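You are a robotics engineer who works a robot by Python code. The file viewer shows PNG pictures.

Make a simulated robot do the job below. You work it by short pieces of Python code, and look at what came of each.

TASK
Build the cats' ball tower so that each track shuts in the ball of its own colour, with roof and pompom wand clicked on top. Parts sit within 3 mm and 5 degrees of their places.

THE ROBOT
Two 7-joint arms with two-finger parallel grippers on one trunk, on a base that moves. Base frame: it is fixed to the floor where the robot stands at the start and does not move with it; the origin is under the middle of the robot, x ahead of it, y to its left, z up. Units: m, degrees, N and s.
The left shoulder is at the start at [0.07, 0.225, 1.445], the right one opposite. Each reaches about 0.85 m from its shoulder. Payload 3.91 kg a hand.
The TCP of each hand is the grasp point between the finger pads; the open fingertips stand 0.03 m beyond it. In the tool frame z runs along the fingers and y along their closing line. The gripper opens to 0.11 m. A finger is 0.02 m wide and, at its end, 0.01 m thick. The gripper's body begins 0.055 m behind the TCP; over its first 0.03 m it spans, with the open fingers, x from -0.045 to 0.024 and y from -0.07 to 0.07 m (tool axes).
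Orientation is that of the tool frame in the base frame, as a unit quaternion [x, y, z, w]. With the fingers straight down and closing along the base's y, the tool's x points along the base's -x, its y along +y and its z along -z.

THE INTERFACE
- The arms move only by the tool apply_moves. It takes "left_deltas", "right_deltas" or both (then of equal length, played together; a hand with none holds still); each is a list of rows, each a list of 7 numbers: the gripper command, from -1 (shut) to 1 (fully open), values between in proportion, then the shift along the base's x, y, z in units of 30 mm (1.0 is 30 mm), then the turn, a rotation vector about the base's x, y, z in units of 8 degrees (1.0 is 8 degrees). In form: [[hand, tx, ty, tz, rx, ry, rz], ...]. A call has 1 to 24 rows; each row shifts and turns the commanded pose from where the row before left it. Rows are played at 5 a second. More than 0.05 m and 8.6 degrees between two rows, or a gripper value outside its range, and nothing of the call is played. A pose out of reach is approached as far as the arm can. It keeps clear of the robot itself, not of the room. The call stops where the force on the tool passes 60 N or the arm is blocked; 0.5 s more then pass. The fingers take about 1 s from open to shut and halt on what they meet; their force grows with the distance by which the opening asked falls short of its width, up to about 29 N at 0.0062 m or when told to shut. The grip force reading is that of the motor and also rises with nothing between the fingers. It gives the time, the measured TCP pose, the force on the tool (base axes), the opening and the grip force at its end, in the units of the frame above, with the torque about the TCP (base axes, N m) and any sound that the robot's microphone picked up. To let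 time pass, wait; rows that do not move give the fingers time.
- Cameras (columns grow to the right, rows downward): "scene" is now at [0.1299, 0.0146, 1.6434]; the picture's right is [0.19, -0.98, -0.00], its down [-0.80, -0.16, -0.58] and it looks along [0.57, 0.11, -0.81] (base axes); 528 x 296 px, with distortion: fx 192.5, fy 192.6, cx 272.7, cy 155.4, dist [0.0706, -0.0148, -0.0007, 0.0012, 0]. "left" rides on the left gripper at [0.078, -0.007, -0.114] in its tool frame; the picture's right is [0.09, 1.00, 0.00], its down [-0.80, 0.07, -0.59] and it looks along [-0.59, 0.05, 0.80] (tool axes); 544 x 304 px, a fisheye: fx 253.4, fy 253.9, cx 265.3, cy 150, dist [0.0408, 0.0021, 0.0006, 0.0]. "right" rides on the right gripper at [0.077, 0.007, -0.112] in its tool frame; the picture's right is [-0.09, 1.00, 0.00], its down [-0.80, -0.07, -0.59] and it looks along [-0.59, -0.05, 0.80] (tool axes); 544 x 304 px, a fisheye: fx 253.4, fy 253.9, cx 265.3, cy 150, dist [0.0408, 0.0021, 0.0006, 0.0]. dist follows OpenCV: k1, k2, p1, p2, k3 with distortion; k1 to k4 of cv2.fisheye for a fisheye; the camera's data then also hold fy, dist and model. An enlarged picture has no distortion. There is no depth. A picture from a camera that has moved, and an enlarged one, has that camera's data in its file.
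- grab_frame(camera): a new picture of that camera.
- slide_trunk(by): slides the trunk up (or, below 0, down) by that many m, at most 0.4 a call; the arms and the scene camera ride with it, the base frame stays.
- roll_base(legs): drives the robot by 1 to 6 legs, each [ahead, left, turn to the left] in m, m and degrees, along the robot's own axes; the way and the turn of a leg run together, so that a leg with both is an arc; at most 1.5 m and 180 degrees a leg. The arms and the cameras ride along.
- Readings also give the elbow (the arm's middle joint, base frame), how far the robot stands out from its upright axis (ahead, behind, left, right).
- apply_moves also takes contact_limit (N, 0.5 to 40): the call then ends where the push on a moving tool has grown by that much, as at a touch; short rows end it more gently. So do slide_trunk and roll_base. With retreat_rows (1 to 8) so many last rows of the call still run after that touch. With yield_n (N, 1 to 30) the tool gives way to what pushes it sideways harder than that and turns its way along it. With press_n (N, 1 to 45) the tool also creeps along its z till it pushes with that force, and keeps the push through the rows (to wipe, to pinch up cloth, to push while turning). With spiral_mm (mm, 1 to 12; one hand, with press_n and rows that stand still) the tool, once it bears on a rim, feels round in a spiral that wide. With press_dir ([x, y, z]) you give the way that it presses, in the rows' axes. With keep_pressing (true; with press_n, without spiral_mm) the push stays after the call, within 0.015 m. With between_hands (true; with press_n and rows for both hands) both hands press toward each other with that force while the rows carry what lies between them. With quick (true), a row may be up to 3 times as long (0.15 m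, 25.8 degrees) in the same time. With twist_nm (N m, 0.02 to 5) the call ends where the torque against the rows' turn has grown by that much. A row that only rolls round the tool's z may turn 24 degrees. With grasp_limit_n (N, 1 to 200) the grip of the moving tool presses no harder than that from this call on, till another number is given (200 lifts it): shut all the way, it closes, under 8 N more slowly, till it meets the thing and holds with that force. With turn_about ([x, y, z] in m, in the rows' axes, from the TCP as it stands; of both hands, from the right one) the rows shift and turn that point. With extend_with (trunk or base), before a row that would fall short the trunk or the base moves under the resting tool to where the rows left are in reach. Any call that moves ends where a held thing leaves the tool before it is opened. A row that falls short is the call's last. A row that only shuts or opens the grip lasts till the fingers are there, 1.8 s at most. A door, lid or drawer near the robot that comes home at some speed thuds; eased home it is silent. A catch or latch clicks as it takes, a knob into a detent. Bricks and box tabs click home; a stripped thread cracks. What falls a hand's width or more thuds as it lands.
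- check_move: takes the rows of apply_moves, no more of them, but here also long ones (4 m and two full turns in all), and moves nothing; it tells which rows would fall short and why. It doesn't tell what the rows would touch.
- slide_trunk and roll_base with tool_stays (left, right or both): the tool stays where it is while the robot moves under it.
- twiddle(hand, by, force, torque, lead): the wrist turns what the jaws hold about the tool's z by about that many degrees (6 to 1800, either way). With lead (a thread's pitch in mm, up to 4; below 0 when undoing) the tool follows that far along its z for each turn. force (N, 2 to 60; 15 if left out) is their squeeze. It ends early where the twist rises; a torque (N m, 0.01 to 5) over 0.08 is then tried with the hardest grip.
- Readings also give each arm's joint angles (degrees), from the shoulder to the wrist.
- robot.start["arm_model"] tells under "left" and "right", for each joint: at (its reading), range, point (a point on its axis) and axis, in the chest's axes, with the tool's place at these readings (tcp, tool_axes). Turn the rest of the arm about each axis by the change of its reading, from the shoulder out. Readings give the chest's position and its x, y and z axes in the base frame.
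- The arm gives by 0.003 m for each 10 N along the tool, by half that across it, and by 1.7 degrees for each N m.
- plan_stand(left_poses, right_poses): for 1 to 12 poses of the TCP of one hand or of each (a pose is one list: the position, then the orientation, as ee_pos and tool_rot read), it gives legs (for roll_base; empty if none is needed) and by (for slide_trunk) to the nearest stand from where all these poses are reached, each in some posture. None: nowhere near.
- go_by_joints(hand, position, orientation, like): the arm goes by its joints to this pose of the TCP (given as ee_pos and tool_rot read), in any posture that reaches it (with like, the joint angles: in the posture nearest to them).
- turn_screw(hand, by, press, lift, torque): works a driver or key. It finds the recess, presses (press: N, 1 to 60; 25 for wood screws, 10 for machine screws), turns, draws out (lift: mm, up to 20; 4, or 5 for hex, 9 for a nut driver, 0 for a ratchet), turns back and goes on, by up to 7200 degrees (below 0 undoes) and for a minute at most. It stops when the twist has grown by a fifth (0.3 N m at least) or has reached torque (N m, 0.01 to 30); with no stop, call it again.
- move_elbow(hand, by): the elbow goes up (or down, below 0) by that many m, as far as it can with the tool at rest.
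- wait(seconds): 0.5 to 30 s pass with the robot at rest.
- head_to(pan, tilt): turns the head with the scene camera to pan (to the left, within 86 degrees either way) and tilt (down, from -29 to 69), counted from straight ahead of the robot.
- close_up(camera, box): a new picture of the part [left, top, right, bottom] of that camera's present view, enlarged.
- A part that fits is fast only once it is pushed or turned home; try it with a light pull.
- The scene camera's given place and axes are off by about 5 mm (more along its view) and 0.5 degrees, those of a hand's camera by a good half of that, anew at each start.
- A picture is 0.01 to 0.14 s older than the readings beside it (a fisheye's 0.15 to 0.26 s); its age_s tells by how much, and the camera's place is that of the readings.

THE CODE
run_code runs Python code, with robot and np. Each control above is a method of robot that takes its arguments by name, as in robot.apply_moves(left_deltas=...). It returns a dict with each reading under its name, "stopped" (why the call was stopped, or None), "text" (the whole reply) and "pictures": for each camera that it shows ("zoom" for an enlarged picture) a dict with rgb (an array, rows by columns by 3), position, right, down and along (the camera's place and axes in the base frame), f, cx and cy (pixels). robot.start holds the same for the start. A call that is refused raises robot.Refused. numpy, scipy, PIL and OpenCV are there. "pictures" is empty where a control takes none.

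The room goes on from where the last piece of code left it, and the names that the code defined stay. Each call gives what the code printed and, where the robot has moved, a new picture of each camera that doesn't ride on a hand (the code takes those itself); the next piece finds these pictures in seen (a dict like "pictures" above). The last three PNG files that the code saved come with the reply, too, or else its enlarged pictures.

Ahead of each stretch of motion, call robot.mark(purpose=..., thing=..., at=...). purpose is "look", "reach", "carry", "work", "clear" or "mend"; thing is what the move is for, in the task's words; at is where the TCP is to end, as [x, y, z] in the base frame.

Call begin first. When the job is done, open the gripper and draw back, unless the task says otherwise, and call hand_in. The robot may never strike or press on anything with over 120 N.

Request:
begin()

```text
The code runs in /workdir/runs/start0.
clock: 0.0
left_ee_pos: [0.3978, 0.2586, 1.0995]
left_tool_rot: [0.0, 1.0, 0.0, -0.001]
left_contact_force: [-0.5, 0.0, 0.1]
left_wrist_torque: [-0.01, 0.01, -0.01]
left_width: 0.11
left_finger_force: 0.1
left_joint angles: [73.5, 62.7, -86.6, 115.4, -82.9, -11.7, 141.8]
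left_elbow: [0.2187, 0.4811, 1.4016]
right_ee_pos: [0.5115, -0.4491, 1.0601]
right_tool_rot: [0.001, 1.0, 0.0, -0.002]
right_contact_force: [-0.2, -0.8, 0.1]
right_wrist_torque: [-0.02, 0.0, -0.01]
right_width: 0.1101
right_finger_force: 0.0
right_joint angles: [20.7, 12.6, 20.1, 81.2, 15.6, -105.4, -38.3]
right_elbow: [0.1889, -0.2989, 1.1795]
trunk travel left (down, up): [-0.94, 0.0]
robot x, y, heading: [-0.0041, 0.0027, 0.1]
stands out: [0.563, 0.265, 0.551, 0.519]
chest position: [0.0055, 0.0003, 1.4451]
chest axes: [[1.0, 0.0, -0.0038], [0.0, 1.0, 0.0], [0.0038, 0.0, 1.0]]
head pan, tilt: [11.1, 54.0]
at 0 s; pictures: scene
```

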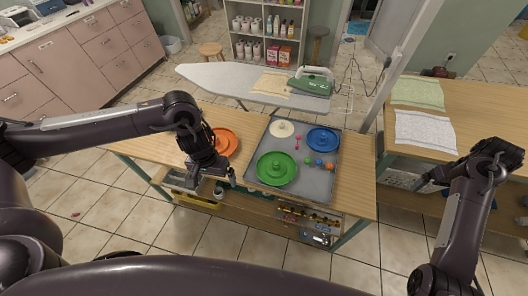

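```python
from PIL import Image
import cv2, json
print(robot.start.keys())
for k,v in robot.start['pictures'].items():
    print(k,{a:b for a,b in v.items() if a!='rgb'})
z=robot.close_up(camera='scene',box=[190,100,350,210])
print(z['text'])
p=z['pictures']['zoom']
print({a:b for a,b in p.items() if a!='rgb'},p['rgb'].shape)
print(robot.start['arm_model'])
```

```text
dict_keys(['stopped', 'text', 'clock', 'left_ee_pos', 'left_tool_rot', 'left_contact_force', 'left_wrist_torque', 'left_width', 'left_finger_force', 'left_joint angles', 'left_elbow', 'right_ee_pos', 'right_tool_rot', 'right_contact_force', 'right_wrist_torque', 'right_width', 'right_finger_force', 'right_joint angles', 'right_elbow', 'trunk travel left (down, up)', 'robot x, y, heading', 'stands out', 'chest position', 'chest axes', 'head pan, tilt', 'pictures', 'arm_model'])
scene {'position': array([0.1299, 0.0146, 1.6434]), 'right': array([ 1.927e-01, -9.813e-01, -7.000e-04]), 'down': array([-0.7961, -0.156 , -0.5848]), 'along': array([ 0.5737,  0.1132, -0.8112]), 'f': 192.5, 'cx': 272.7, 'cy': 155.4, 'fy': 192.6, 'dist': array([ 0.0706, -0.0148, -0.0007,  0.0012,  0.    ]), 'model': 'radial', 'age_s': 0.031}
right {'position': array([ 0.4338, -0.4423,  1.172 ]), 'right': array([0.0878, 0.9961, 0.    ]), 'down': array([ 0.8011, -0.0707,  0.5943]), 'along': array([ 0.592 , -0.0521, -0.8042]), 'f': 253.4, 'cx': 265.3, 'cy': 150.0, 'fy': 253.9, 'dist': array([0.0408, 0.0021, 0.0006, 0.    ]), 'model': 'fisheye', 'age_s': 0.201}
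left {'position': array([0.3184, 0.2523, 1.2119]), 'right': array([-8.920e-02,  9.961e-01,  9.000e-04]), 'down': array([0.8023, 0.0713, 0.5927]), 'along': array([ 0.5902,  0.0536, -0.8054]), 'f': 253.4, 'cx': 265.3, 'cy': 150.0, 'fy': 253.9, 'dist': array([0.0408, 0.0021, 0.0006, 0.    ]), 'model': 'fisheye', 'age_s': 0.181}
2.71 times; it has an f, cx and cy of its own
{'position': array([0.1299, 0.0146, 1.6434]), 'right': array([ 1.927e-01, -9.813e-01, -7.000e-04]), 'down': array([-0.7961, -0.156 , -0.5848]), 'along': array([ 0.5737,  0.1132, -0.8112]), 'f': 521.3, 'cx': 271.3, 'cy': 149.0, 'age_s': 0.031} (296, 528, 3)
{'left': {'at': [73.49, 62.7, -86.6, 115.43, -82.86, -11.74, 141.81], 'range': [[-66.0, 170.0], [-23.0, 147.0], [-147.0, 147.0], [2.0, 144.0], [-84.0, 84.0], [-115.0, 115.0], [-172.0, 172.0]], 'point': [[0.0646, 0.1549, 0.0004], [0.0646, 0.2249, 0.0005], [0.1042, 0.3049, -0.0111], [0.214, 0.4824, -0.042], [0.399, 0.2679, -0.0796], [0.3874, 0.2584, -0.1531], [0.3878, 0.2584, -0.2081]], 'axis': [[0.0, -1.0, 0.0], [0.2806, 0.0, 0.9598], [-0.4403, -0.8886, 0.1287], [-0.2295, -0.0272, -0.9729], [-0.7704, -0.6059, 0.1986], [-0.6188, 0.7855, -0.0038], [-0.0061, -0.0001, 1.0]], 'slides': [False, False, False, False, False, False, False], 'tcp': [0.3886, 0.2584, -0.3431], 'tool_axes': [[-1.0, -0.0007, -0.0061], [-0.0007, 1.0, 0.0001], [0.0061, 0.0001, -1.0]]}, 'right': {'at': [20.7, 12.62, 20.12, 81.19, 15.59, -105.36, -38.33], 'range': [[-66.0, 170.0], [-23.0, 147.0], [-147.0, 147.0], [2.0, 144.0], [-84.0, 84.0], [-115.0, 115.0], [-172.0, 172.0]], 'point': [[0.0646, -0.1551, 0.0004], [0.0646, -0.2251, 0.0004], [0.0959, -0.2447, -0.0816], [0.1861, -0.2973, -0.2649], [0.445, -0.4047, -0.2098], [0.5016, -0.4495, -0.1896], [0.502, -0.4495, -0.2446]], 'axis': [[0.0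, -1.0, 0.0], [-0.9341, 0.0, -0.357], [0.3484, -0.2184, -0.9116], [-0.3946, -0.9163, 0.0687], [0.214, -0.1644, -0.9629], [-0.6202, -0.7844, -0.0039], [0.0064, -0.0001, -1.0]], 'slides': [False, False, False, False, False, False, False], 'tcp': [0.5029, -0.4496, -0.3796], 'tool_axes': [[-1.0, 0.0, -0.0064], [0.0, 1.0, -0.0001], [0.0064, -0.0001, -1.0]]}}
at 0 s; pictures: 002_zoom.png
```

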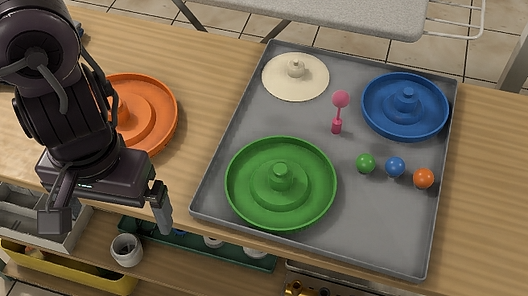

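```python
def save(p,name,s=2):
    im=Image.fromarray(p['rgb'].astype(np.uint8))
    im=im.resize((im.width*s,im.height*s),Image.LANCZOS); im.save(name)
L0=robot.grab_frame(camera='left')['pictures']['left']
R0=robot.grab_frame(camera='right')['pictures']['right']
S0=robot.grab_frame(camera='scene')['pictures']['scene']
save(L0,'l.png');save(R0,'r.png');save(S0,'s.png',3)
```

```text
at 0 s; pictures: l.png, r.png, s.png
```

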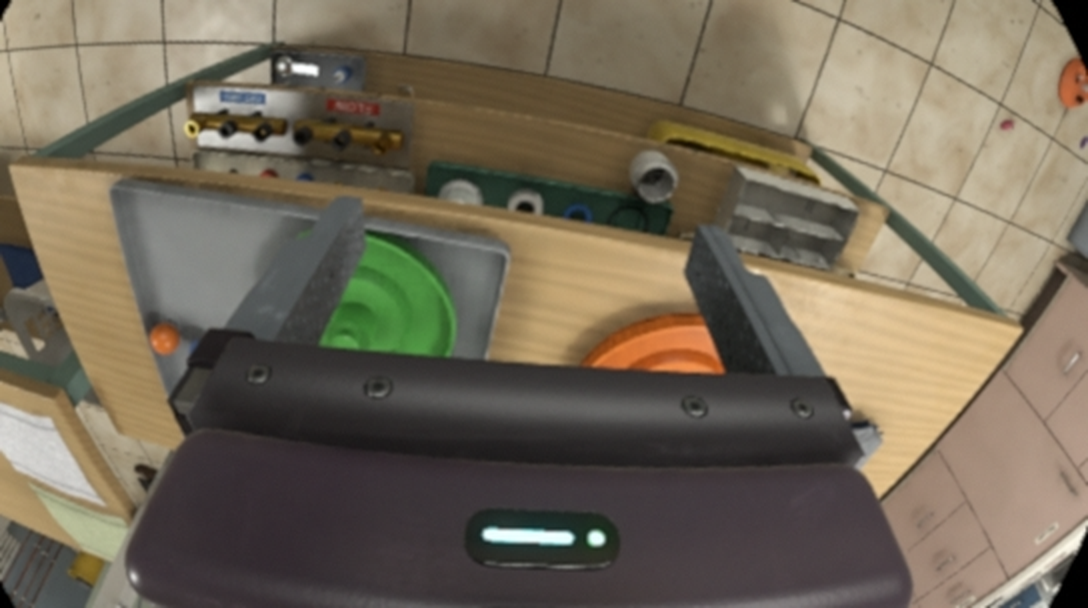

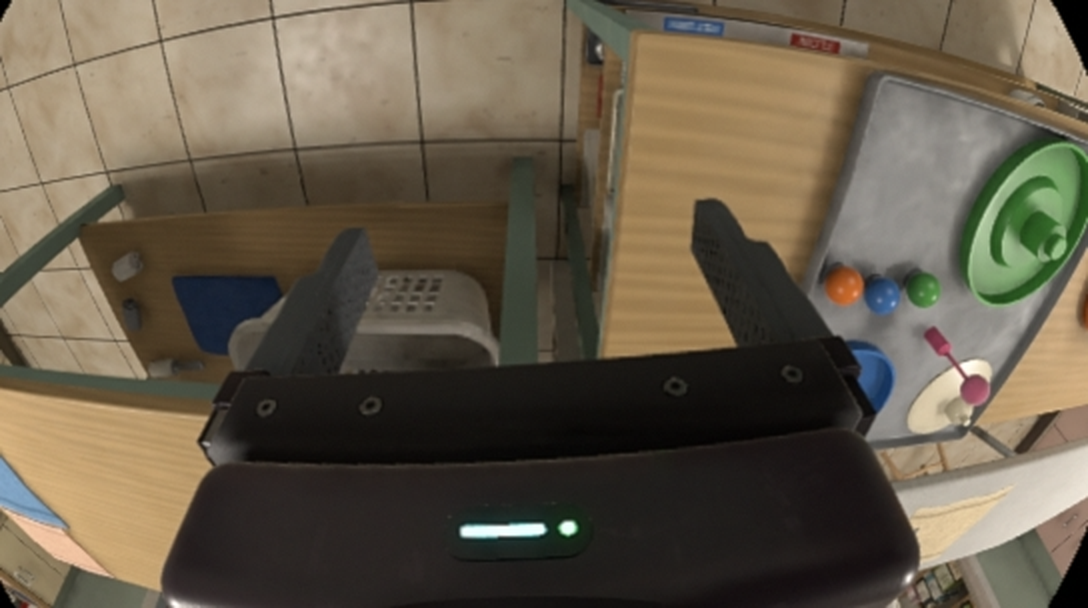

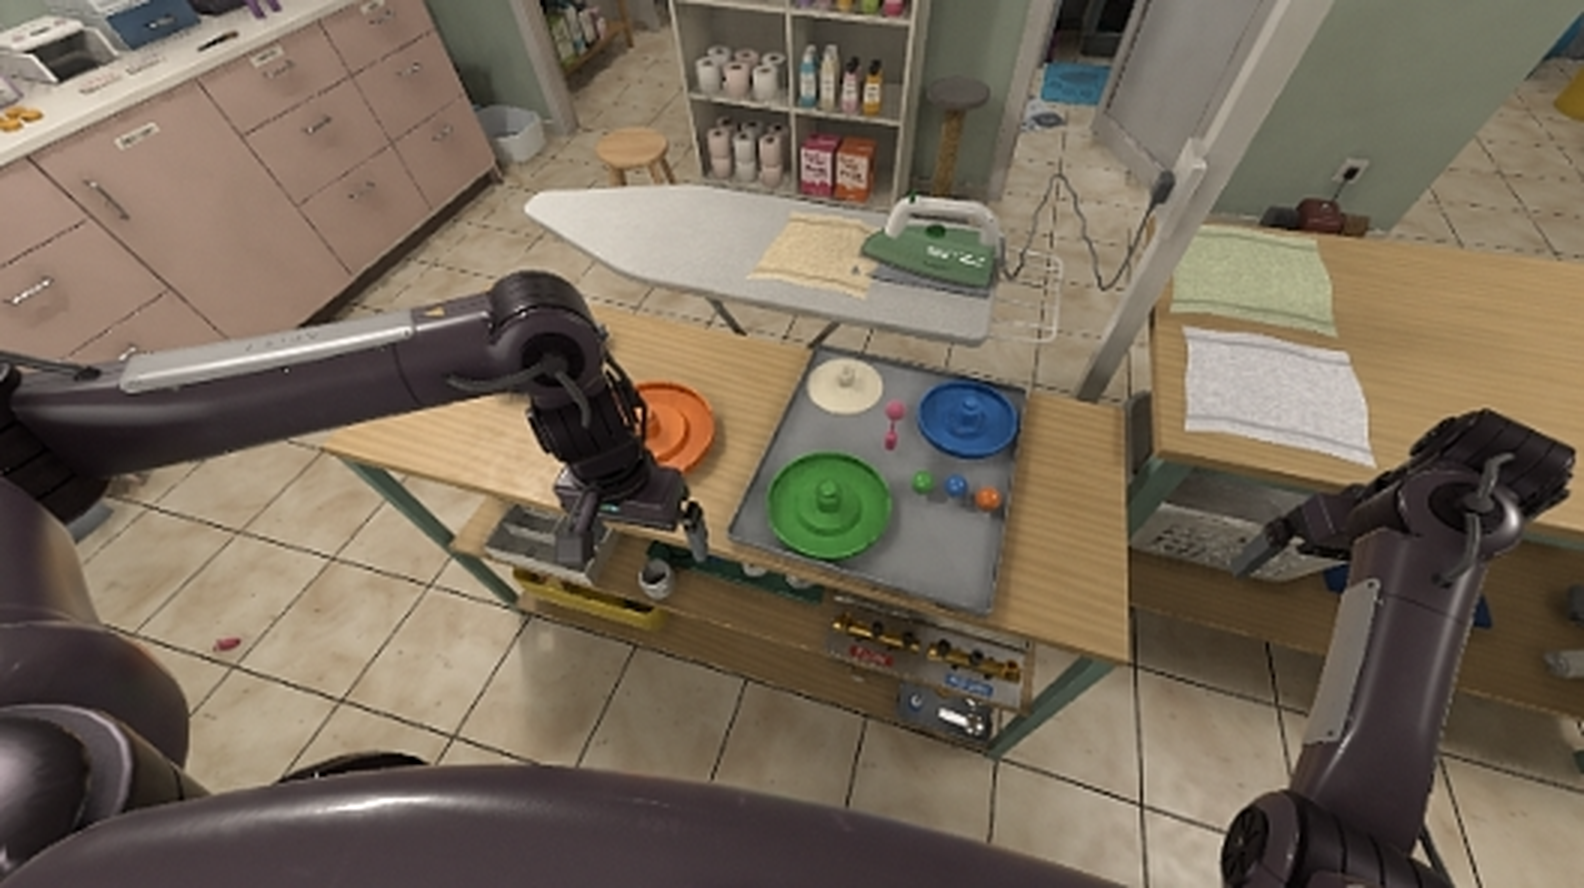

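```python
def zoom(cam,cx,cy,w=88,name=None,s=2):
    h=w*296/528
    r=robot.close_up(camera=cam,box=[cx-w/2,cy-h/2,cx+w/2,cy+h/2])
    p=r['pictures']['zoom']
    if name: save(p,name,s)
    return p
Zg=zoom('scene',276,168,80,'a.png')
Zb=zoom('scene',305,135,80,'b.png')
Zo=zoom('scene',222,143,80,'c.png')
for p in (Zg,Zb,Zo): print({a:b for a,b in p.items() if a!='rgb'},p['rgb'].shape)
```

```text
{'position': array([0.1299, 0.0146, 1.6434]), 'right': array([ 1.927e-01, -9.813e-01, -7.000e-04]), 'down': array([-0.7961, -0.156 , -0.5848]), 'along': array([ 0.5737,  0.1132, -0.8112]), 'f': 1274.8, 'cx': 242.6, 'cy': 64.7, 'age_s': 0.031} (296, 528, 3)
{'position': array([0.1299, 0.0146, 1.6434]), 'right': array([ 1.927e-01, -9.813e-01, -7.000e-04]), 'down': array([-0.7961, -0.156 , -0.5848]), 'along': array([ 0.5737,  0.1132, -0.8112]), 'f': 1277.6, 'cx': 52.3, 'cy': 282.6, 'age_s': 0.031} (296, 528, 3)
{'position': array([0.1299, 0.0146, 1.6434]), 'right': array([ 1.927e-01, -9.813e-01, -7.000e-04]), 'down': array([-0.7961, -0.156 , -0.5848]), 'along': array([ 0.5737,  0.1132, -0.8112]), 'f': 1275.3, 'cx': 596.0, 'cy': 229.8, 'age_s': 0.031} (296, 528, 3)
at 0 s; pictures: a.png, b.png, c.png
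```

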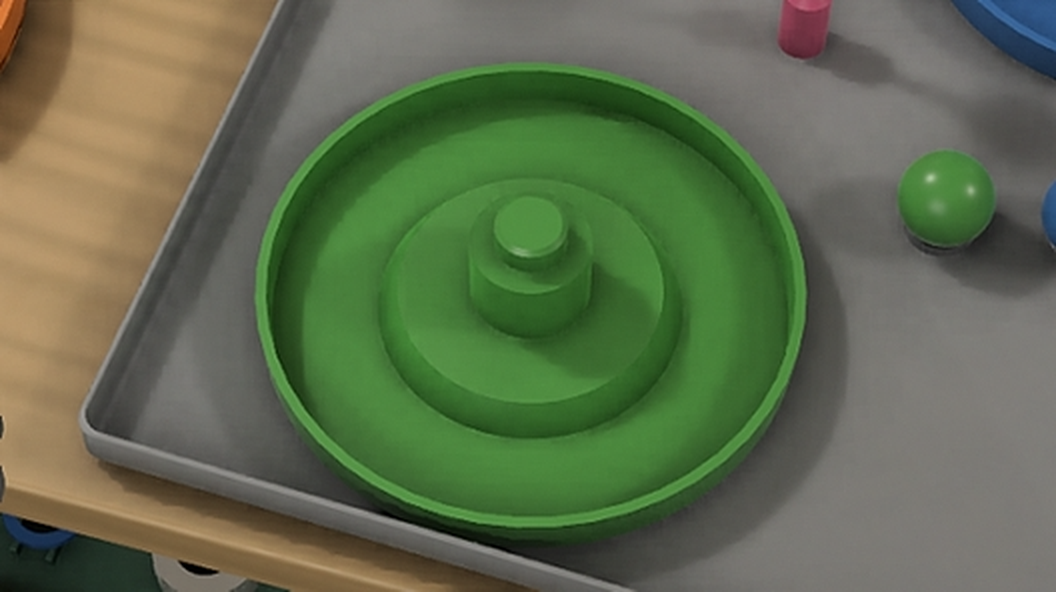

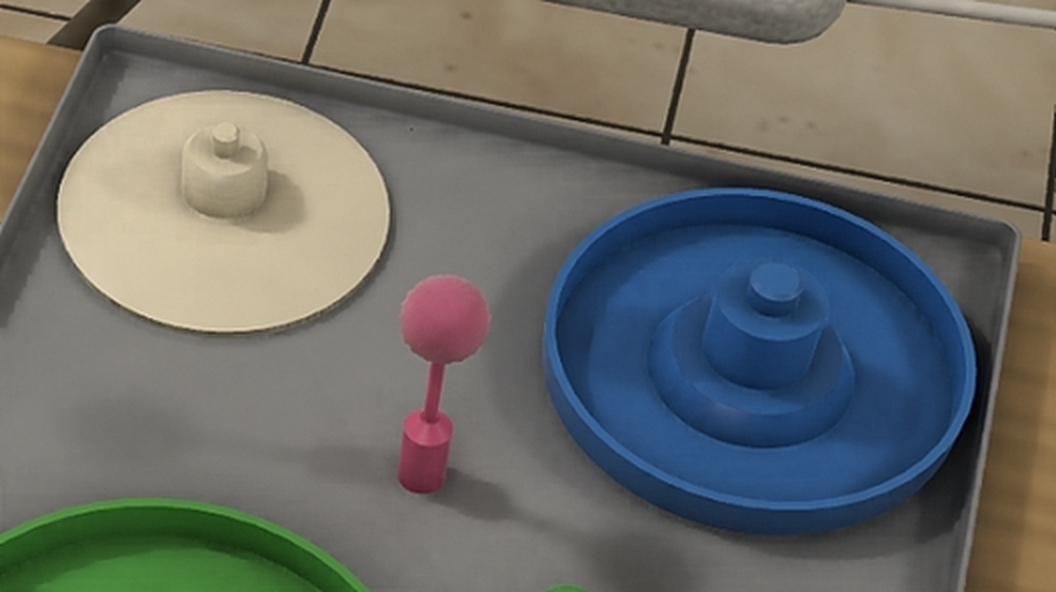

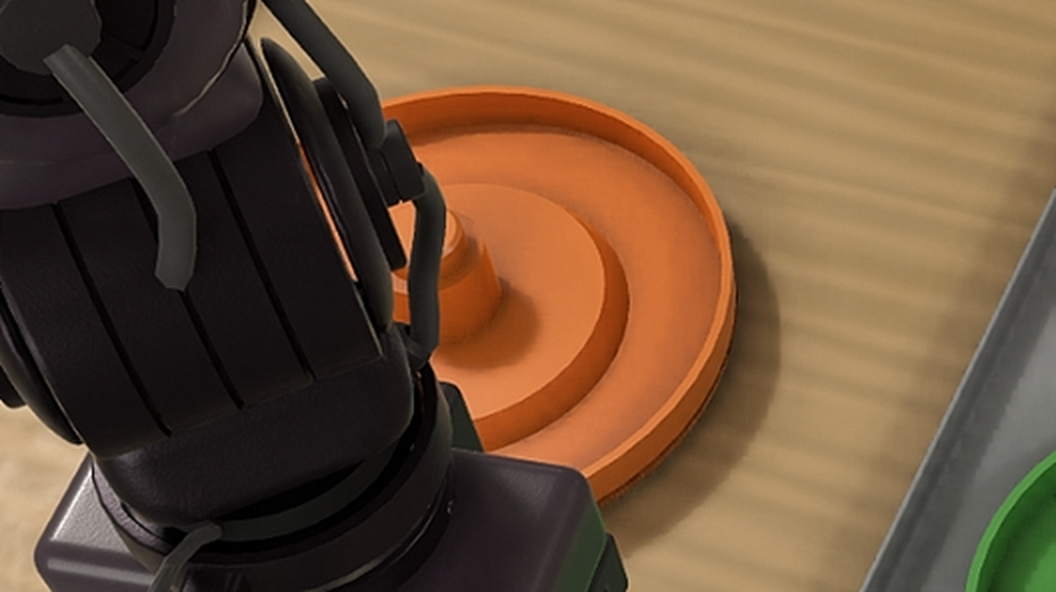

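```python
def zoomh(cam,cx,cy,w=100,name=None,s=2):
    h=w*304/544
    r=robot.close_up(camera=cam,box=[cx-w/2,cy-h/2,cx+w/2,cy+h/2])
    p=r['pictures']['zoom']
    if name: save(p,name,s)
    return p
Rb=zoomh('right',455,170,170,'a.png')
Rg=zoomh('right',490,115,108,'b.png')
Sb=zoom('scene',312,155,70,'c.png')
for p in (Rb,Rg,Sb): print({a:b for a,b in p.items() if a!='rgb'},p['rgb'].shape)
```

```text
{'position': array([ 0.4338, -0.4423,  1.172 ]), 'right': array([0.0878, 0.9961, 0.    ]), 'down': array([ 0.8011, -0.0707,  0.5943]), 'along': array([ 0.592 , -0.0521, -0.8042]), 'f': 415.0, 'cx': -181.0, 'cy': 218.0, 'age_s': 0.201} (544, 544, 3)
{'position': array([ 0.4338, -0.4423,  1.172 ]), 'right': array([0.0878, 0.9961, 0.    ]), 'down': array([ 0.8011, -0.0707,  0.5943]), 'along': array([ 0.592 , -0.0521, -0.8042]), 'f': 533.0, 'cx': -415.2, 'cy': 389.5, 'age_s': 0.201} (544, 544, 3)
{'position': array([0.1299, 0.0146, 1.6434]), 'right': array([ 1.927e-01, -9.813e-01, -7.000e-04]), 'down': array([-0.7961, -0.156 , -0.5848]), 'along': array([ 0.5737,  0.1132, -0.8112]), 'f': 1455.5, 'cx': -30.1, 'cy': 150.7, 'age_s': 0.031} (296, 528, 3)
at 0 s; pictures: a.png, b.png, c.png
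```

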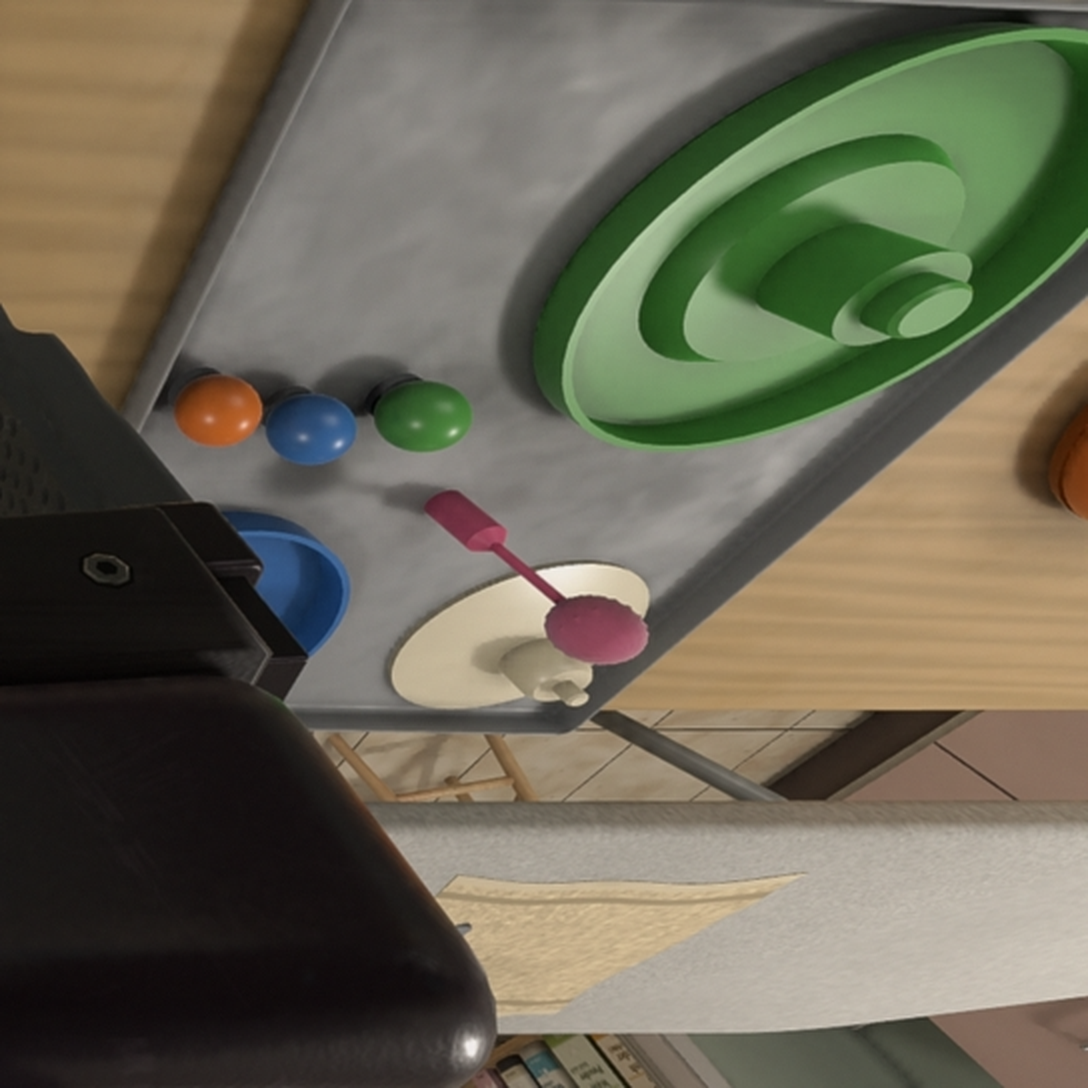

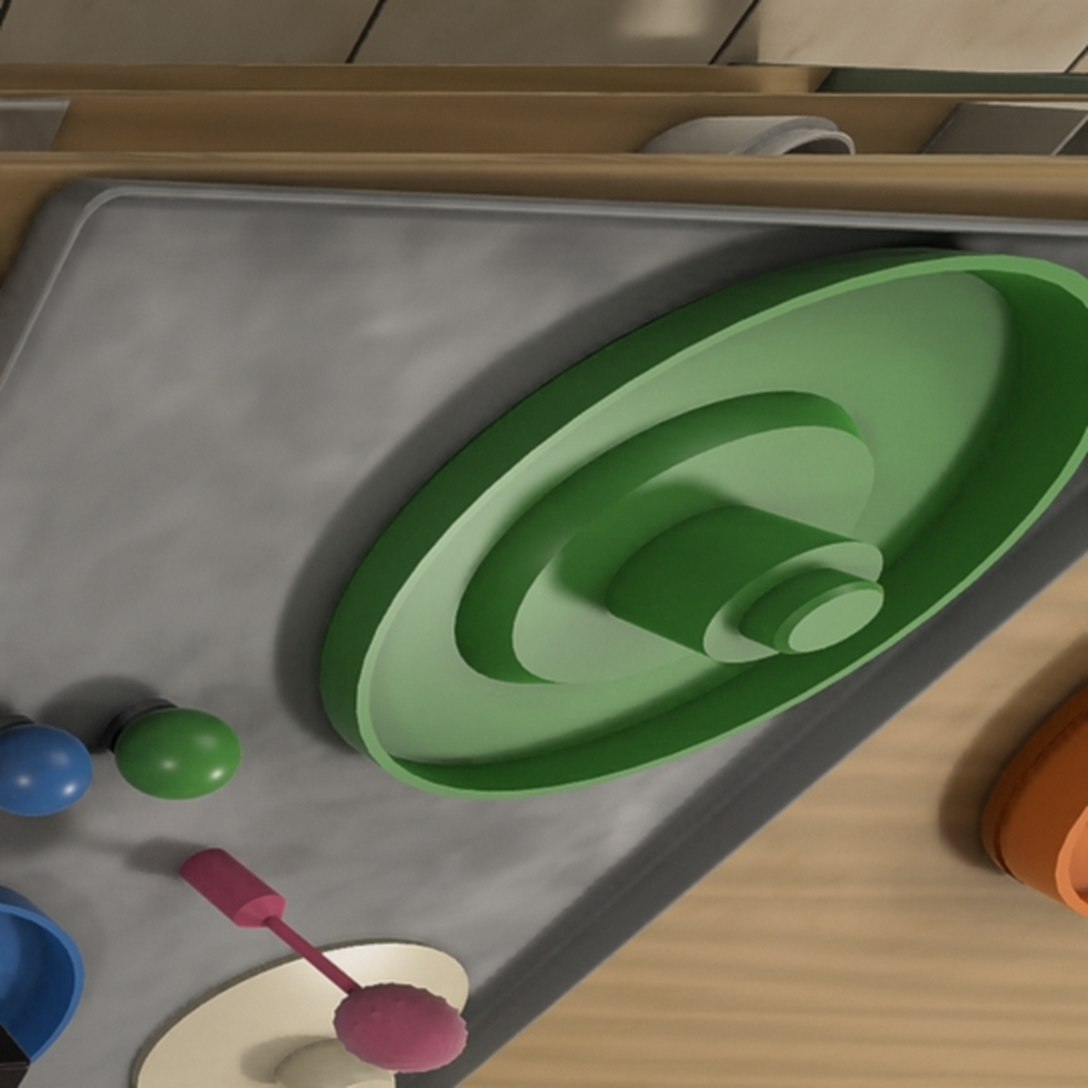

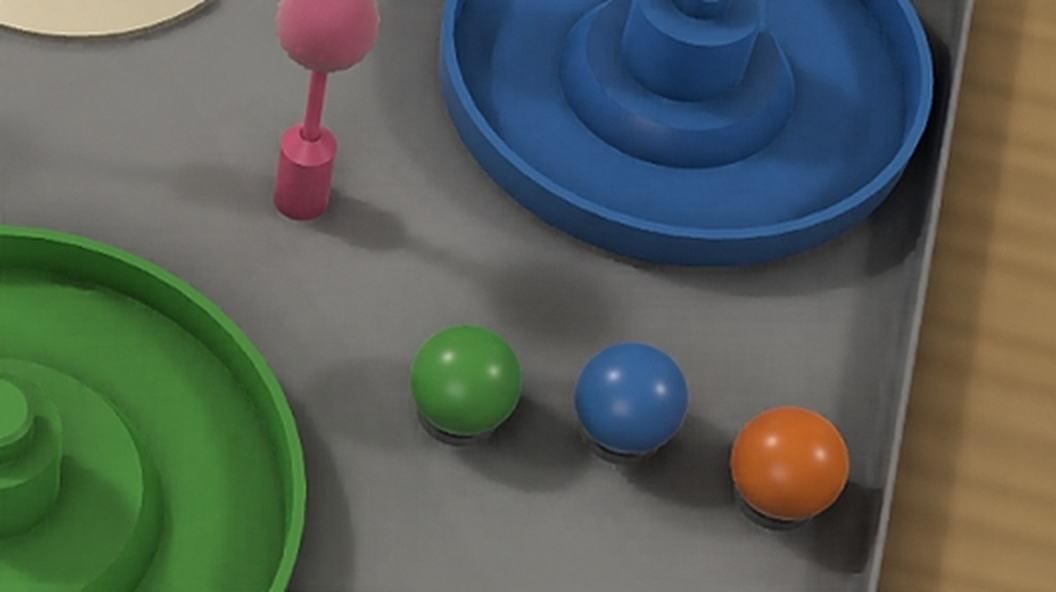

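```python
def ray(p,u,v,s=2):
    u=(u+0.5)/s-0.5; v=(v+0.5)/s-0.5
    if p.get('dist') is not None and 'model' in p:
        K=np.array([[p['f'],0,p['cx']],[0,p.get('fy',p['f']),p['cy']],[0,0,1]])
        pt=np.array([[[u,v]]],float)
        if p['model']=='fisheye': x,y=cv2.fisheye.undistortPoints(pt,K,np.array(p['dist']))[0,0]
        else: x,y=cv2.undistortPoints(pt,K,np.array(p['dist']))[0,0]
    else:
        x=(u-p['cx'])/p['f']; y=(v-p['cy'])/p['f']
    d=np.array(p['along'])+x*np.array(p['right'])+y*np.array(p['down'])
    return np.array(p['position']),d/np.linalg.norm(d)
def proj(p,P,s=2):
    P=np.atleast_2d(P)-p['position']
    X=P@p['right'];Y=P@p['down'];Z=P@p['along']
    if p.get('dist') is not None and 'model' in p:
        K=np.array([[p['f'],0,p['cx']],[0,p.get('fy',p['f']),p['cy']],[0,0,1]])
        pts=np.stack([X,Y,Z],1)[None]
        if p['model']=='fisheye': uv=cv2.fisheye.projectPoints(pts,np.zeros(3),np.zeros(3),K,np.array(p['dist']))[0].reshape(-1,2)
        else: uv=cv2.projectPoints(pts,np.zeros(3),np.zeros(3),K,np.array(p['dist']))[0].reshape(-1,2)
    else:
        uv=np.stack([p['cx']+p['f']*X/Z,p['cy']+p['f']*Y/Z],1)
    return (uv+0.5)*s-0.5
def tri(*rays):
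    A=np.zeros((3,3));b=np.zeros(3)
    for o,d in rays:
        M=np.eye(3)-np.outer(d,d);A+=M;b+=M@o
    P=np.linalg.solve(A,b)
    e=[np.linalg.norm((np.eye(3)-np.outer(d,d))@(P-o)) for o,d in rays]
    return P.round(4),np.round(e,4)
def onz(r,z):
    o,d=r; return (o+d*(z-o[2])/d[2]).round(4)
print('green ball',tri(ray(Sb,466,380),ray(Rb,422,415)))
print('blue ball',tri(ray(Sb,631,398),ray(Rb,310,428)))
print('orange ball',tri(ray(Sb,790,463),ray(Rb,218,410)))
print('pompom',tri(ray(Zb,445,319),ray(Rb,595,629)))
print('wand neck',tri(ray(Zb,429,418),ray(Rb,494,546)))
print('roof peg top',tri(ray(Zb,226,131),ray(Rb,576,698)))
print('green peg top',tri(ray(Zg,530,223),ray(Rb,935,310)),tri(ray(Zg,530,223),ray(Rg,836,620)))
print('tray corner',tri(ray(Zb,100,28),ray(Rb,575,728)))
```

```text
green ball (array([ 0.719 , -0.0538,  0.8141]), array([0.0003, 0.0003]))
blue ball (array([ 0.722 , -0.1099,  0.8149]), array([0.0004, 0.0004]))
orange ball (array([ 0.7044, -0.1637,  0.8166]), array([0.0003, 0.0003]))
pompom (array([0.8039, 0.0123, 0.8913]), array([0.0001, 0.0001]))
wand neck (array([0.8045, 0.0122, 0.83  ]), array([0.0005, 0.0005]))
roof peg top (array([0.9385, 0.1197, 0.8421]), array([0.0001, 0.0001]))
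green peg top (array([0.6514, 0.1007, 0.8512]), array([0.0001, 0.0001])) (array([0.6517, 0.1006, 0.8516]), array([0.0006, 0.0006]))
tray corner (array([1.0253, 0.1938, 0.8107]), array([0.0008, 0.0008]))
at 0 s; pictures: none, as the robot has not moved
```

```python
from scipy.optimize import least_squares
def fitc(obs,c=None,z=None,r=None,x0=(0.7,0.1,0.82,0.05)):
    rays=[ray(p,u,v) for p,pts in obs for u,v in pts]
    def un(x):
        return (c if c is not None else x[:2]),(z if z is not None else x[2]),(r if r is not None else x[3])
    def f(x):
        cc,zz,rr=un(x)
        return [np.linalg.norm((o+d*(zz-o[2])/d[2])[:2]-cc)-rr for o,d in rays]
    s=least_squares(f,x0); cc,zz,rr=un(s.x)
    return np.round(cc,4),round(zz,4),round(rr,4),round(float(np.abs(s.fun).max()),4)
cg=np.array([0.6515,0.1007])
print('rim outer top',fitc([(Zg,[(256,290),(806,290),(530,63),(530,528)]),(Rg,[(357,700),(480,797),(975,254),(700,338),(900,634)])]))
print('plateau top',fitc([(Zg,[(399,290),(664,290),(530,178),(530,403)]),(Rg,[(513,640),(810,426),(873,470),(570,684)])],c=cg))
print('plateau foot',fitc([(Zg,[(380,310),(683,310),(530,438)]),(Rg,[(455,625),(790,391),(600,463)])],c=cg))
print('hub top',fitc([(Zg,[(469,245),(593,245),(530,293)]),(Rg,[(704,645),(882,560),(850,542),(735,662)])],c=cg))
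print('hub foot',fitc([(Zg,[(530,337),(472,295),(590,295)]),(Rg,[(608,598),(730,506)])],c=cg))
print('peg top',fitc([(Zg,[(497,223),(563,223),(530,196),(530,250)]),(Rg,[(789,638),(883,603)])],c=cg))
print('bottom outer',fitc([(Zg,[(560,545),(700,492)]),(Rg,[(321,680),(600,352),(450,467)])],c=cg))
print('wand foot',tri(ray(Sb,302,198),ray(Rg,205,866)))
for nm,P,rp in (('g',[0.719,-0.0538,0.8141],55),('o',[0.7044,-0.1637,0.8166],57.5)):
    print(nm,2*rp/2/Sb['f']*((np.array(P)-Sb['position'])@Sb['along']))
print('wand foot dia',56/2/Sb['f']*((np.array([0.8045,0.0122,0.82])-Sb['position'])@Sb['along']))
print('pompom dia',88/2/Zb['f']*((np.array([0.8039,0.0123,0.8913])-Sb['position'])@Sb['along']))
cr=np.array([0.9385,0.1197])
print('roof rim',fitc([(Zb,[(58,210),(390,210),(230,90),(225,331)]),(Rb,[(391,670),(590,563),(648,595),(450,708)])]))
print('roof hub foot',fitc([(Zb,[(182,185),(267,185),(225,217)]),(Rb,[(501,665),(545,640)])],c=cr))
print('roof hub top',fitc([(Zb,[(184,150),(266,150),(225,176)]),(Rb,[(592,677)])],c=cr))
for zz in (0.812,0.817,0.822):
    print('blue rim',fitc([(Zb,[(546,335),(975,370),(740,188),(790,506)])],z=zz))
    print('orange rim',fitc([(Zo,[(490,86),(734,280),(690,160),(680,400),(590,472),(400,98)])],z=zz))
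print('blue peg',onz(ray(Zb,776,279),0.8514))
```

```text
rim outer top (array([0.6514, 0.0998]), np.float64(0.8121), np.float64(0.1051), 0.0012)
plateau top (array([0.6515, 0.1007]), np.float64(0.8072), np.float64(0.0512), 0.0018)
plateau foot (array([0.6515, 0.1007]), np.float64(0.7973), np.float64(0.0597), 0.0019)
hub top (array([0.6515, 0.1007]), np.float64(0.8396), np.float64(0.0232), 0.0013)
hub foot (array([0.6515, 0.1007]), np.float64(0.8089), np.float64(0.0234), 0.001)
peg top (array([0.6515, 0.1007]), np.float64(0.8514), np.float64(0.0121), 0.0004)
bottom outer (array([0.6515, 0.1007]), np.float64(0.7977), np.float64(0.106), 0.0008)
wand foot (array([0.8032, 0.0111, 0.7946]), array([0.0008, 0.0008]))
g 0.037899249227069734
o 0.038719455084163516
wand foot dia 0.020289437141875644
pompom dia 0.03431961978710082
roof rim (array([ 0.4492, -0.323 ]), np.float64(1.3087), np.float64(0.3789), 0.0296)
roof hub foot (array([0.9385, 0.1197]), np.float64(0.8101), np.float64(0.0195), 0.0019)
roof hub top (array([0.9385, 0.1197]), np.float64(0.8313), np.float64(0.0175), 0.0007)
blue rim (array([ 0.889 , -0.1211]), 0.812, np.float64(0.0902), 0.0007)
orange rim (array([ 1215.4843, -1314.9721]), 0.812, np.float64(1790.4519), 0.0552)
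blue rim (array([ 0.8844, -0.1203]), 0.817, np.float64(0.0897), 0.0007)
orange rim (array([ 1315.3157, -1423.0946]), 0.817, np.float64(1937.6152), 0.0548)
blue rim (array([ 0.8798, -0.1194]), 0.822, np.float64(0.0891), 0.0007)
orange rim (array([ 1415.074 , -1531.0598]), 0.822, np.float64(2084.6134), 0.0545)
blue peg [ 0.8878 -0.1202  0.8514]
at 0 s; pictures: none, as the robot has not moved
```

```python
Lo=zoomh('left',325,170,100,'a.png')
Lg=zoomh('left',190,150,110,'b.png')
print('roof rim',fitc([(Zb,[(58,210),(390,210),(230,90),(225,331)]),(Rb,[(391,670),(590,563),(648,595),(450,708)])],x0=(0.94,0.12,0.8,0.07)))
for zz in (0.807,0.812,0.817,0.822):
    print('orange rim',fitc([(Zo,[(490,86),(734,280),(690,160),(680,400),(590,472),(400,98)])],z=zz,x0=(0.72,0.4,0.8,0.12)))
Zr=zoom('scene',282,128,40,'c.png')
```

```text
roof rim (array([0.9379, 0.1187]), np.float64(0.796), np.float64(0.0752), 0.0005)
orange rim (array([0.7482, 0.4577]), 0.807, np.float64(0.1196), 0.0004)
orange rim (array([0.7445, 0.4551]), 0.812, np.float64(0.1188), 0.0004)
orange rim (array([0.7408, 0.4524]), 0.817, np.float64(0.1181), 0.0004)
orange rim (array([0.7371, 0.4498]), 0.822, np.float64(0.1174), 0.0004)
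at 0 s; pictures: a.png, b.png, c.png
```

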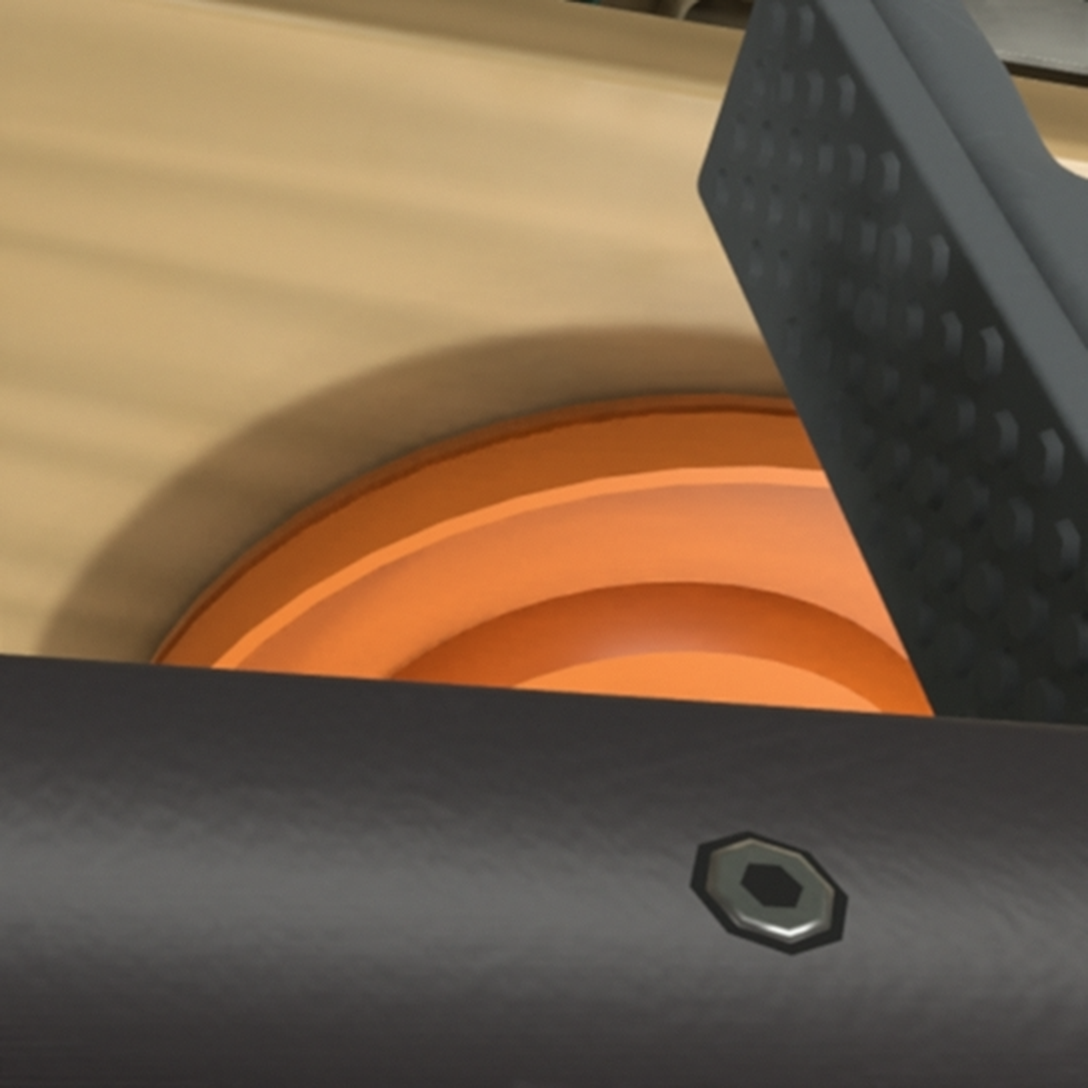

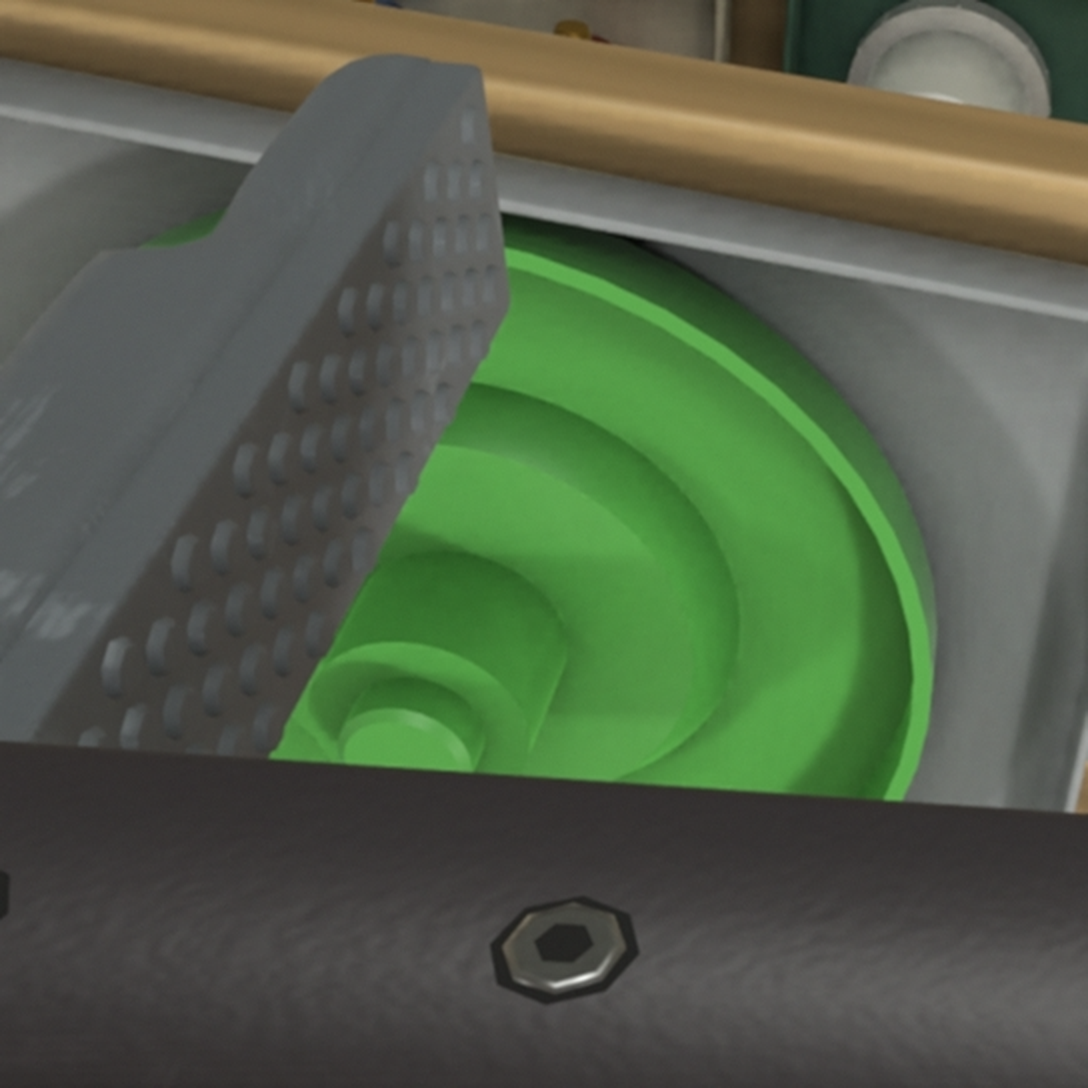

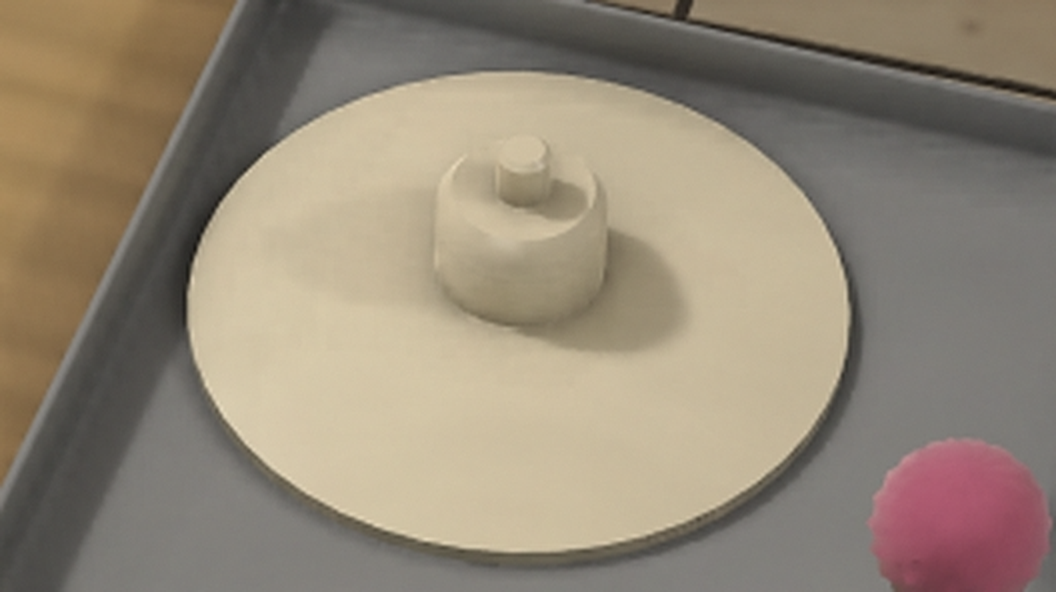

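```python
print('orange rim',fitc([(Zo,[(490,86),(734,280),(690,160),(680,400),(590,472),(400,98)]),(Lo,[(213,665),(330,577),(550,486),(740,466)])],x0=(0.72,0.4,0.8,0.12)))
print('green peg',tri(ray(Zg,530,223),ray(Rg,836,620),ray(Lg,405,762)))
from scipy.spatial.transform import Rotation as Rot
R_down=Rot.from_quat([0,1,0,0])
def ori(yaw=0,pitch=0):
    # pitch>0: fingers lean forward (towards heading yaw)
    return Rot.from_euler('z',yaw,degrees=True)*Rot.from_euler('y',-pitch,degrees=True)*R_down
def pose(P,yaw=0,pitch=0): return [float(a) for a in P]+[float(a) for a in ori(yaw,pitch).as_quat()]
print(ori(0,30).as_matrix().round(2))
Ls=[pose([0.745,0.455,0.83]),pose([0.745,0.455,1.05]),pose([0.6515,0.1,0.84]),pose([0.9385,0.12,0.84])]
r=robot.plan_stand(left_poses=Ls);print(r['text'])
Ls2=Ls+[pose([0.888,-0.12,0.84]),pose([0.704,-0.164,0.83])]
r=robot.plan_stand(left_poses=Ls2);print(r['text'])
r=robot.plan_stand(right_poses=Ls2);print(r['text'])
# table edges
for uv in [(330,445),(1127,660),(1125,405),(600,308),(728,538),(990,612)]:
    print(uv,onz(ray(S0,*uv,s=3),0.79))
```

```text
orange rim (array([0.731 , 0.4445]), np.float64(0.8325), np.float64(0.1146), 0.0038)
green peg (array([0.6518, 0.1   , 0.8531]), array([0.0016, 0.0007, 0.0019]))
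[[-0.87  0.    0.5 ]
 [ 0.    1.    0.  ]
 [-0.5   0.   -0.87]]
legs: [[0.225, 0.0, 0.0], [0.0, 0.0, -30.0]]
by: -0.3
legs: [[0.225, 0.075, 0.0], [0.0, 0.0, -60.0]]
by: -0.2
legs: [[0.225, 0.225, 0.0], [0.0, 0.0, 30.0]]
by: -0.3
(330, 445) [0.6116 1.0092 0.79  ]
(1127, 660) [ 0.4829 -0.3665  0.79  ]
(1125, 405) [ 0.992  -0.4174  0.79  ]
(600, 308) [1.0692 0.6991 0.79  ]
(728, 538) [0.5611 0.255  0.79  ]
(990, 612) [ 0.5158 -0.1752  0.79  ]
at 0 s; pictures: scene
```

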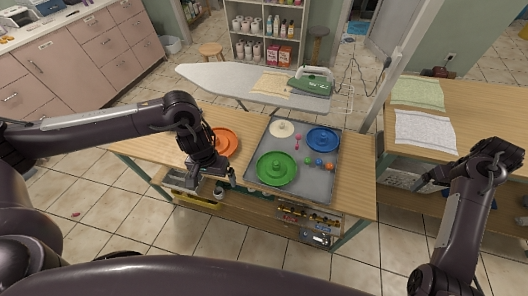

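```python
AM=robot.start['arm_model']
def fk(hand,q,full=False):
    m=AM[hand]; R=np.eye(3); t=np.zeros(3); pts=[]
    for i in range(7):
        a=np.array(m['axis'][i]);a=a/np.linalg.norm(a);p=np.array(m['point'][i])
        pts.append(R@p+t)
        Ri=cv2.Rodrigues(a*np.radians(q[i]-m['at'][i]))[0]
        t=t+R@(p-Ri@p); R=R@Ri
    P=R@np.array(m['tcp'])+t; Rt=R@np.array(m['tool_axes']).T
    return (P,Rt,pts) if full else (P,Rt)
def ik(hand,P,Rt,q0,w=2e-5):
    rg=np.array(AM[hand]['range']); q0=np.clip(q0,rg[:,0]+3.1,rg[:,1]-3.1)
    def f(q):
        p,R=fk(hand,q)
        return np.r_[p-P,0.2*cv2.Rodrigues(R@Rt.T)[0].ravel(),w*(q-q0)]
    s=least_squares(f,q0,bounds=(rg[:,0]+3,rg[:,1]-3),max_nfev=60)
    return s.x,np.linalg.norm(s.fun[:6])
def inchest(P,Rt,st):
    x,y,h,dz=st
    Rb_=Rot.from_euler('z',h,degrees=True).as_matrix()
    return Rb_.T@(np.array(P)-[x,y,1.445+dz])-[0.008,0,0],Rb_.T@Rt
# reach map in front of the shoulder
for hand,q0,sy in (('right',[50,20,20,60,0,-80,0],-0.225),('left',[73,62,-80,80,-70,-11,141],0.225)):
  for dz in (-0.15,-0.25,-0.35,-0.45):
    out=[]
    for pitch in (0,15,30):
        q=np.array(q0,float);best=None
        for d in np.arange(0.4,0.85,0.01):
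            q2,e=ik(hand,np.array([0.065+d,sy,dz]),ori(0,pitch).as_matrix(),q)
            if e<0.001: best=(round(d,2),q2.round().astype(int).tolist());q=q2
        out.append(best)
    print(hand,dz,out)
```

```text
right -0.15 [(np.float64(0.66), [89, 0, 0, 8, 0, -97, 0]), (np.float64(0.71), [89, 0, 0, 7, 0, -81, 0]), (np.float64(0.75), [79, 0, 0, 22, 0, -71, 0])]
right -0.25 [(np.float64(0.65), [71, 0, 0, 25, 0, -96, 0]), (np.float64(0.7), [71, 0, 0, 23, 0, -80, 0]), (np.float64(0.75), [77, 0, 0, 10, 0, -57, 0])]
right -0.35 [(np.float64(0.64), [68, 0, 0, 13, 0, -82, 0]), (np.float64(0.68), [61, 0, 0, 25, 0, -72, 0]), (np.float64(0.73), [69, 0, 0, 7, 0, -47, 0])]
right -0.45 [(np.float64(0.6), [54, 0, 0, 23, 0, -77, 0]), (np.float64(0.65), [56, 0, 0, 19, 1, -60, -1]), (np.float64(0.69), [58, 0, -2, 12, -2, -40, 3])]
left -0.15 [(np.float64(0.58), [116, 7, -144, 44, -74, 53, 122]), (np.float64(0.66), [108, 5, -140, 29, -64, 44, 123]), (np.float64(0.73), [102, 2, -141, 19, -48, 37, 129])]
left -0.25 [(np.float64(0.6), [102, 5, -143, 34, -67, 49, 123]), (np.float64(0.67), [94, 2, -136, 17, -60, 39, 121]), (np.float64(0.73), [89, 1, -134, 11, -45, 30, 125])]
left -0.35 [(np.float64(0.6), [86, 1, -143, 19, -63, 47, 122]), (np.float64(0.66), [83, 1, -133, 12, -53, 33, 122]), (np.float64(0.72), [79, 0, -144, 9, -31, 30, 138])]
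left -0.45 [(np.float64(0.57), [75, 1, -133, 14, -59, 35, 119]), (np.float64(0.64), [72, 0, -144, 10, -37, 35, 135]), (np.float64(0.68), [69, 2, -125, 9, -32, 15, 123])]
at 0 s; pictures: none, as the robot has not moved
```

```python
for x in (0.9,0.95,1.0,1.05,1.1,1.2):
    r=robot.plan_stand(left_poses=[pose([x,0.15,0.9],-90)]);print(x,r['text'].replace('\n',' '))
Ls=[pose([0.745,0.455,0.83],-60),pose([0.745,0.455,1.05],-60),pose([0.6515,0.1,0.84],-60),pose([0.9385,0.12,0.84],-60),pose([0.888,-0.12,0.84],-60),pose([0.704,-0.164,0.83],-90)]
print(robot.plan_stand(left_poses=Ls)['text'])
Sz=zoom('scene',255,215,220,'a.png')
Lz=zoomh('left',260,70,240,'b.png')
```

```text
0.9 legs: [[0.225, 0.0, 0.0], [0.0, 0.0, -30.0]] by: -0.2
0.95 legs: [[0.225, 0.0, 0.0], [0.0, 0.0, -60.0]] by: -0.2
1.0 legs: [[0.225, 0.075, 0.0], [0.0, 0.0, -60.0]] by: -0.3
1.05 legs: [[0.225, 0.075, 0.0], [0.0, 0.0, -60.0]] by: -0.3
1.1 legs: None by: None
1.2 legs: None by: None
legs: [[0.225, 0.0, 0.0], [0.0, 0.0, -60.0]]
by: -0.3
at 0 s; pictures: scene, a.png, b.png
```

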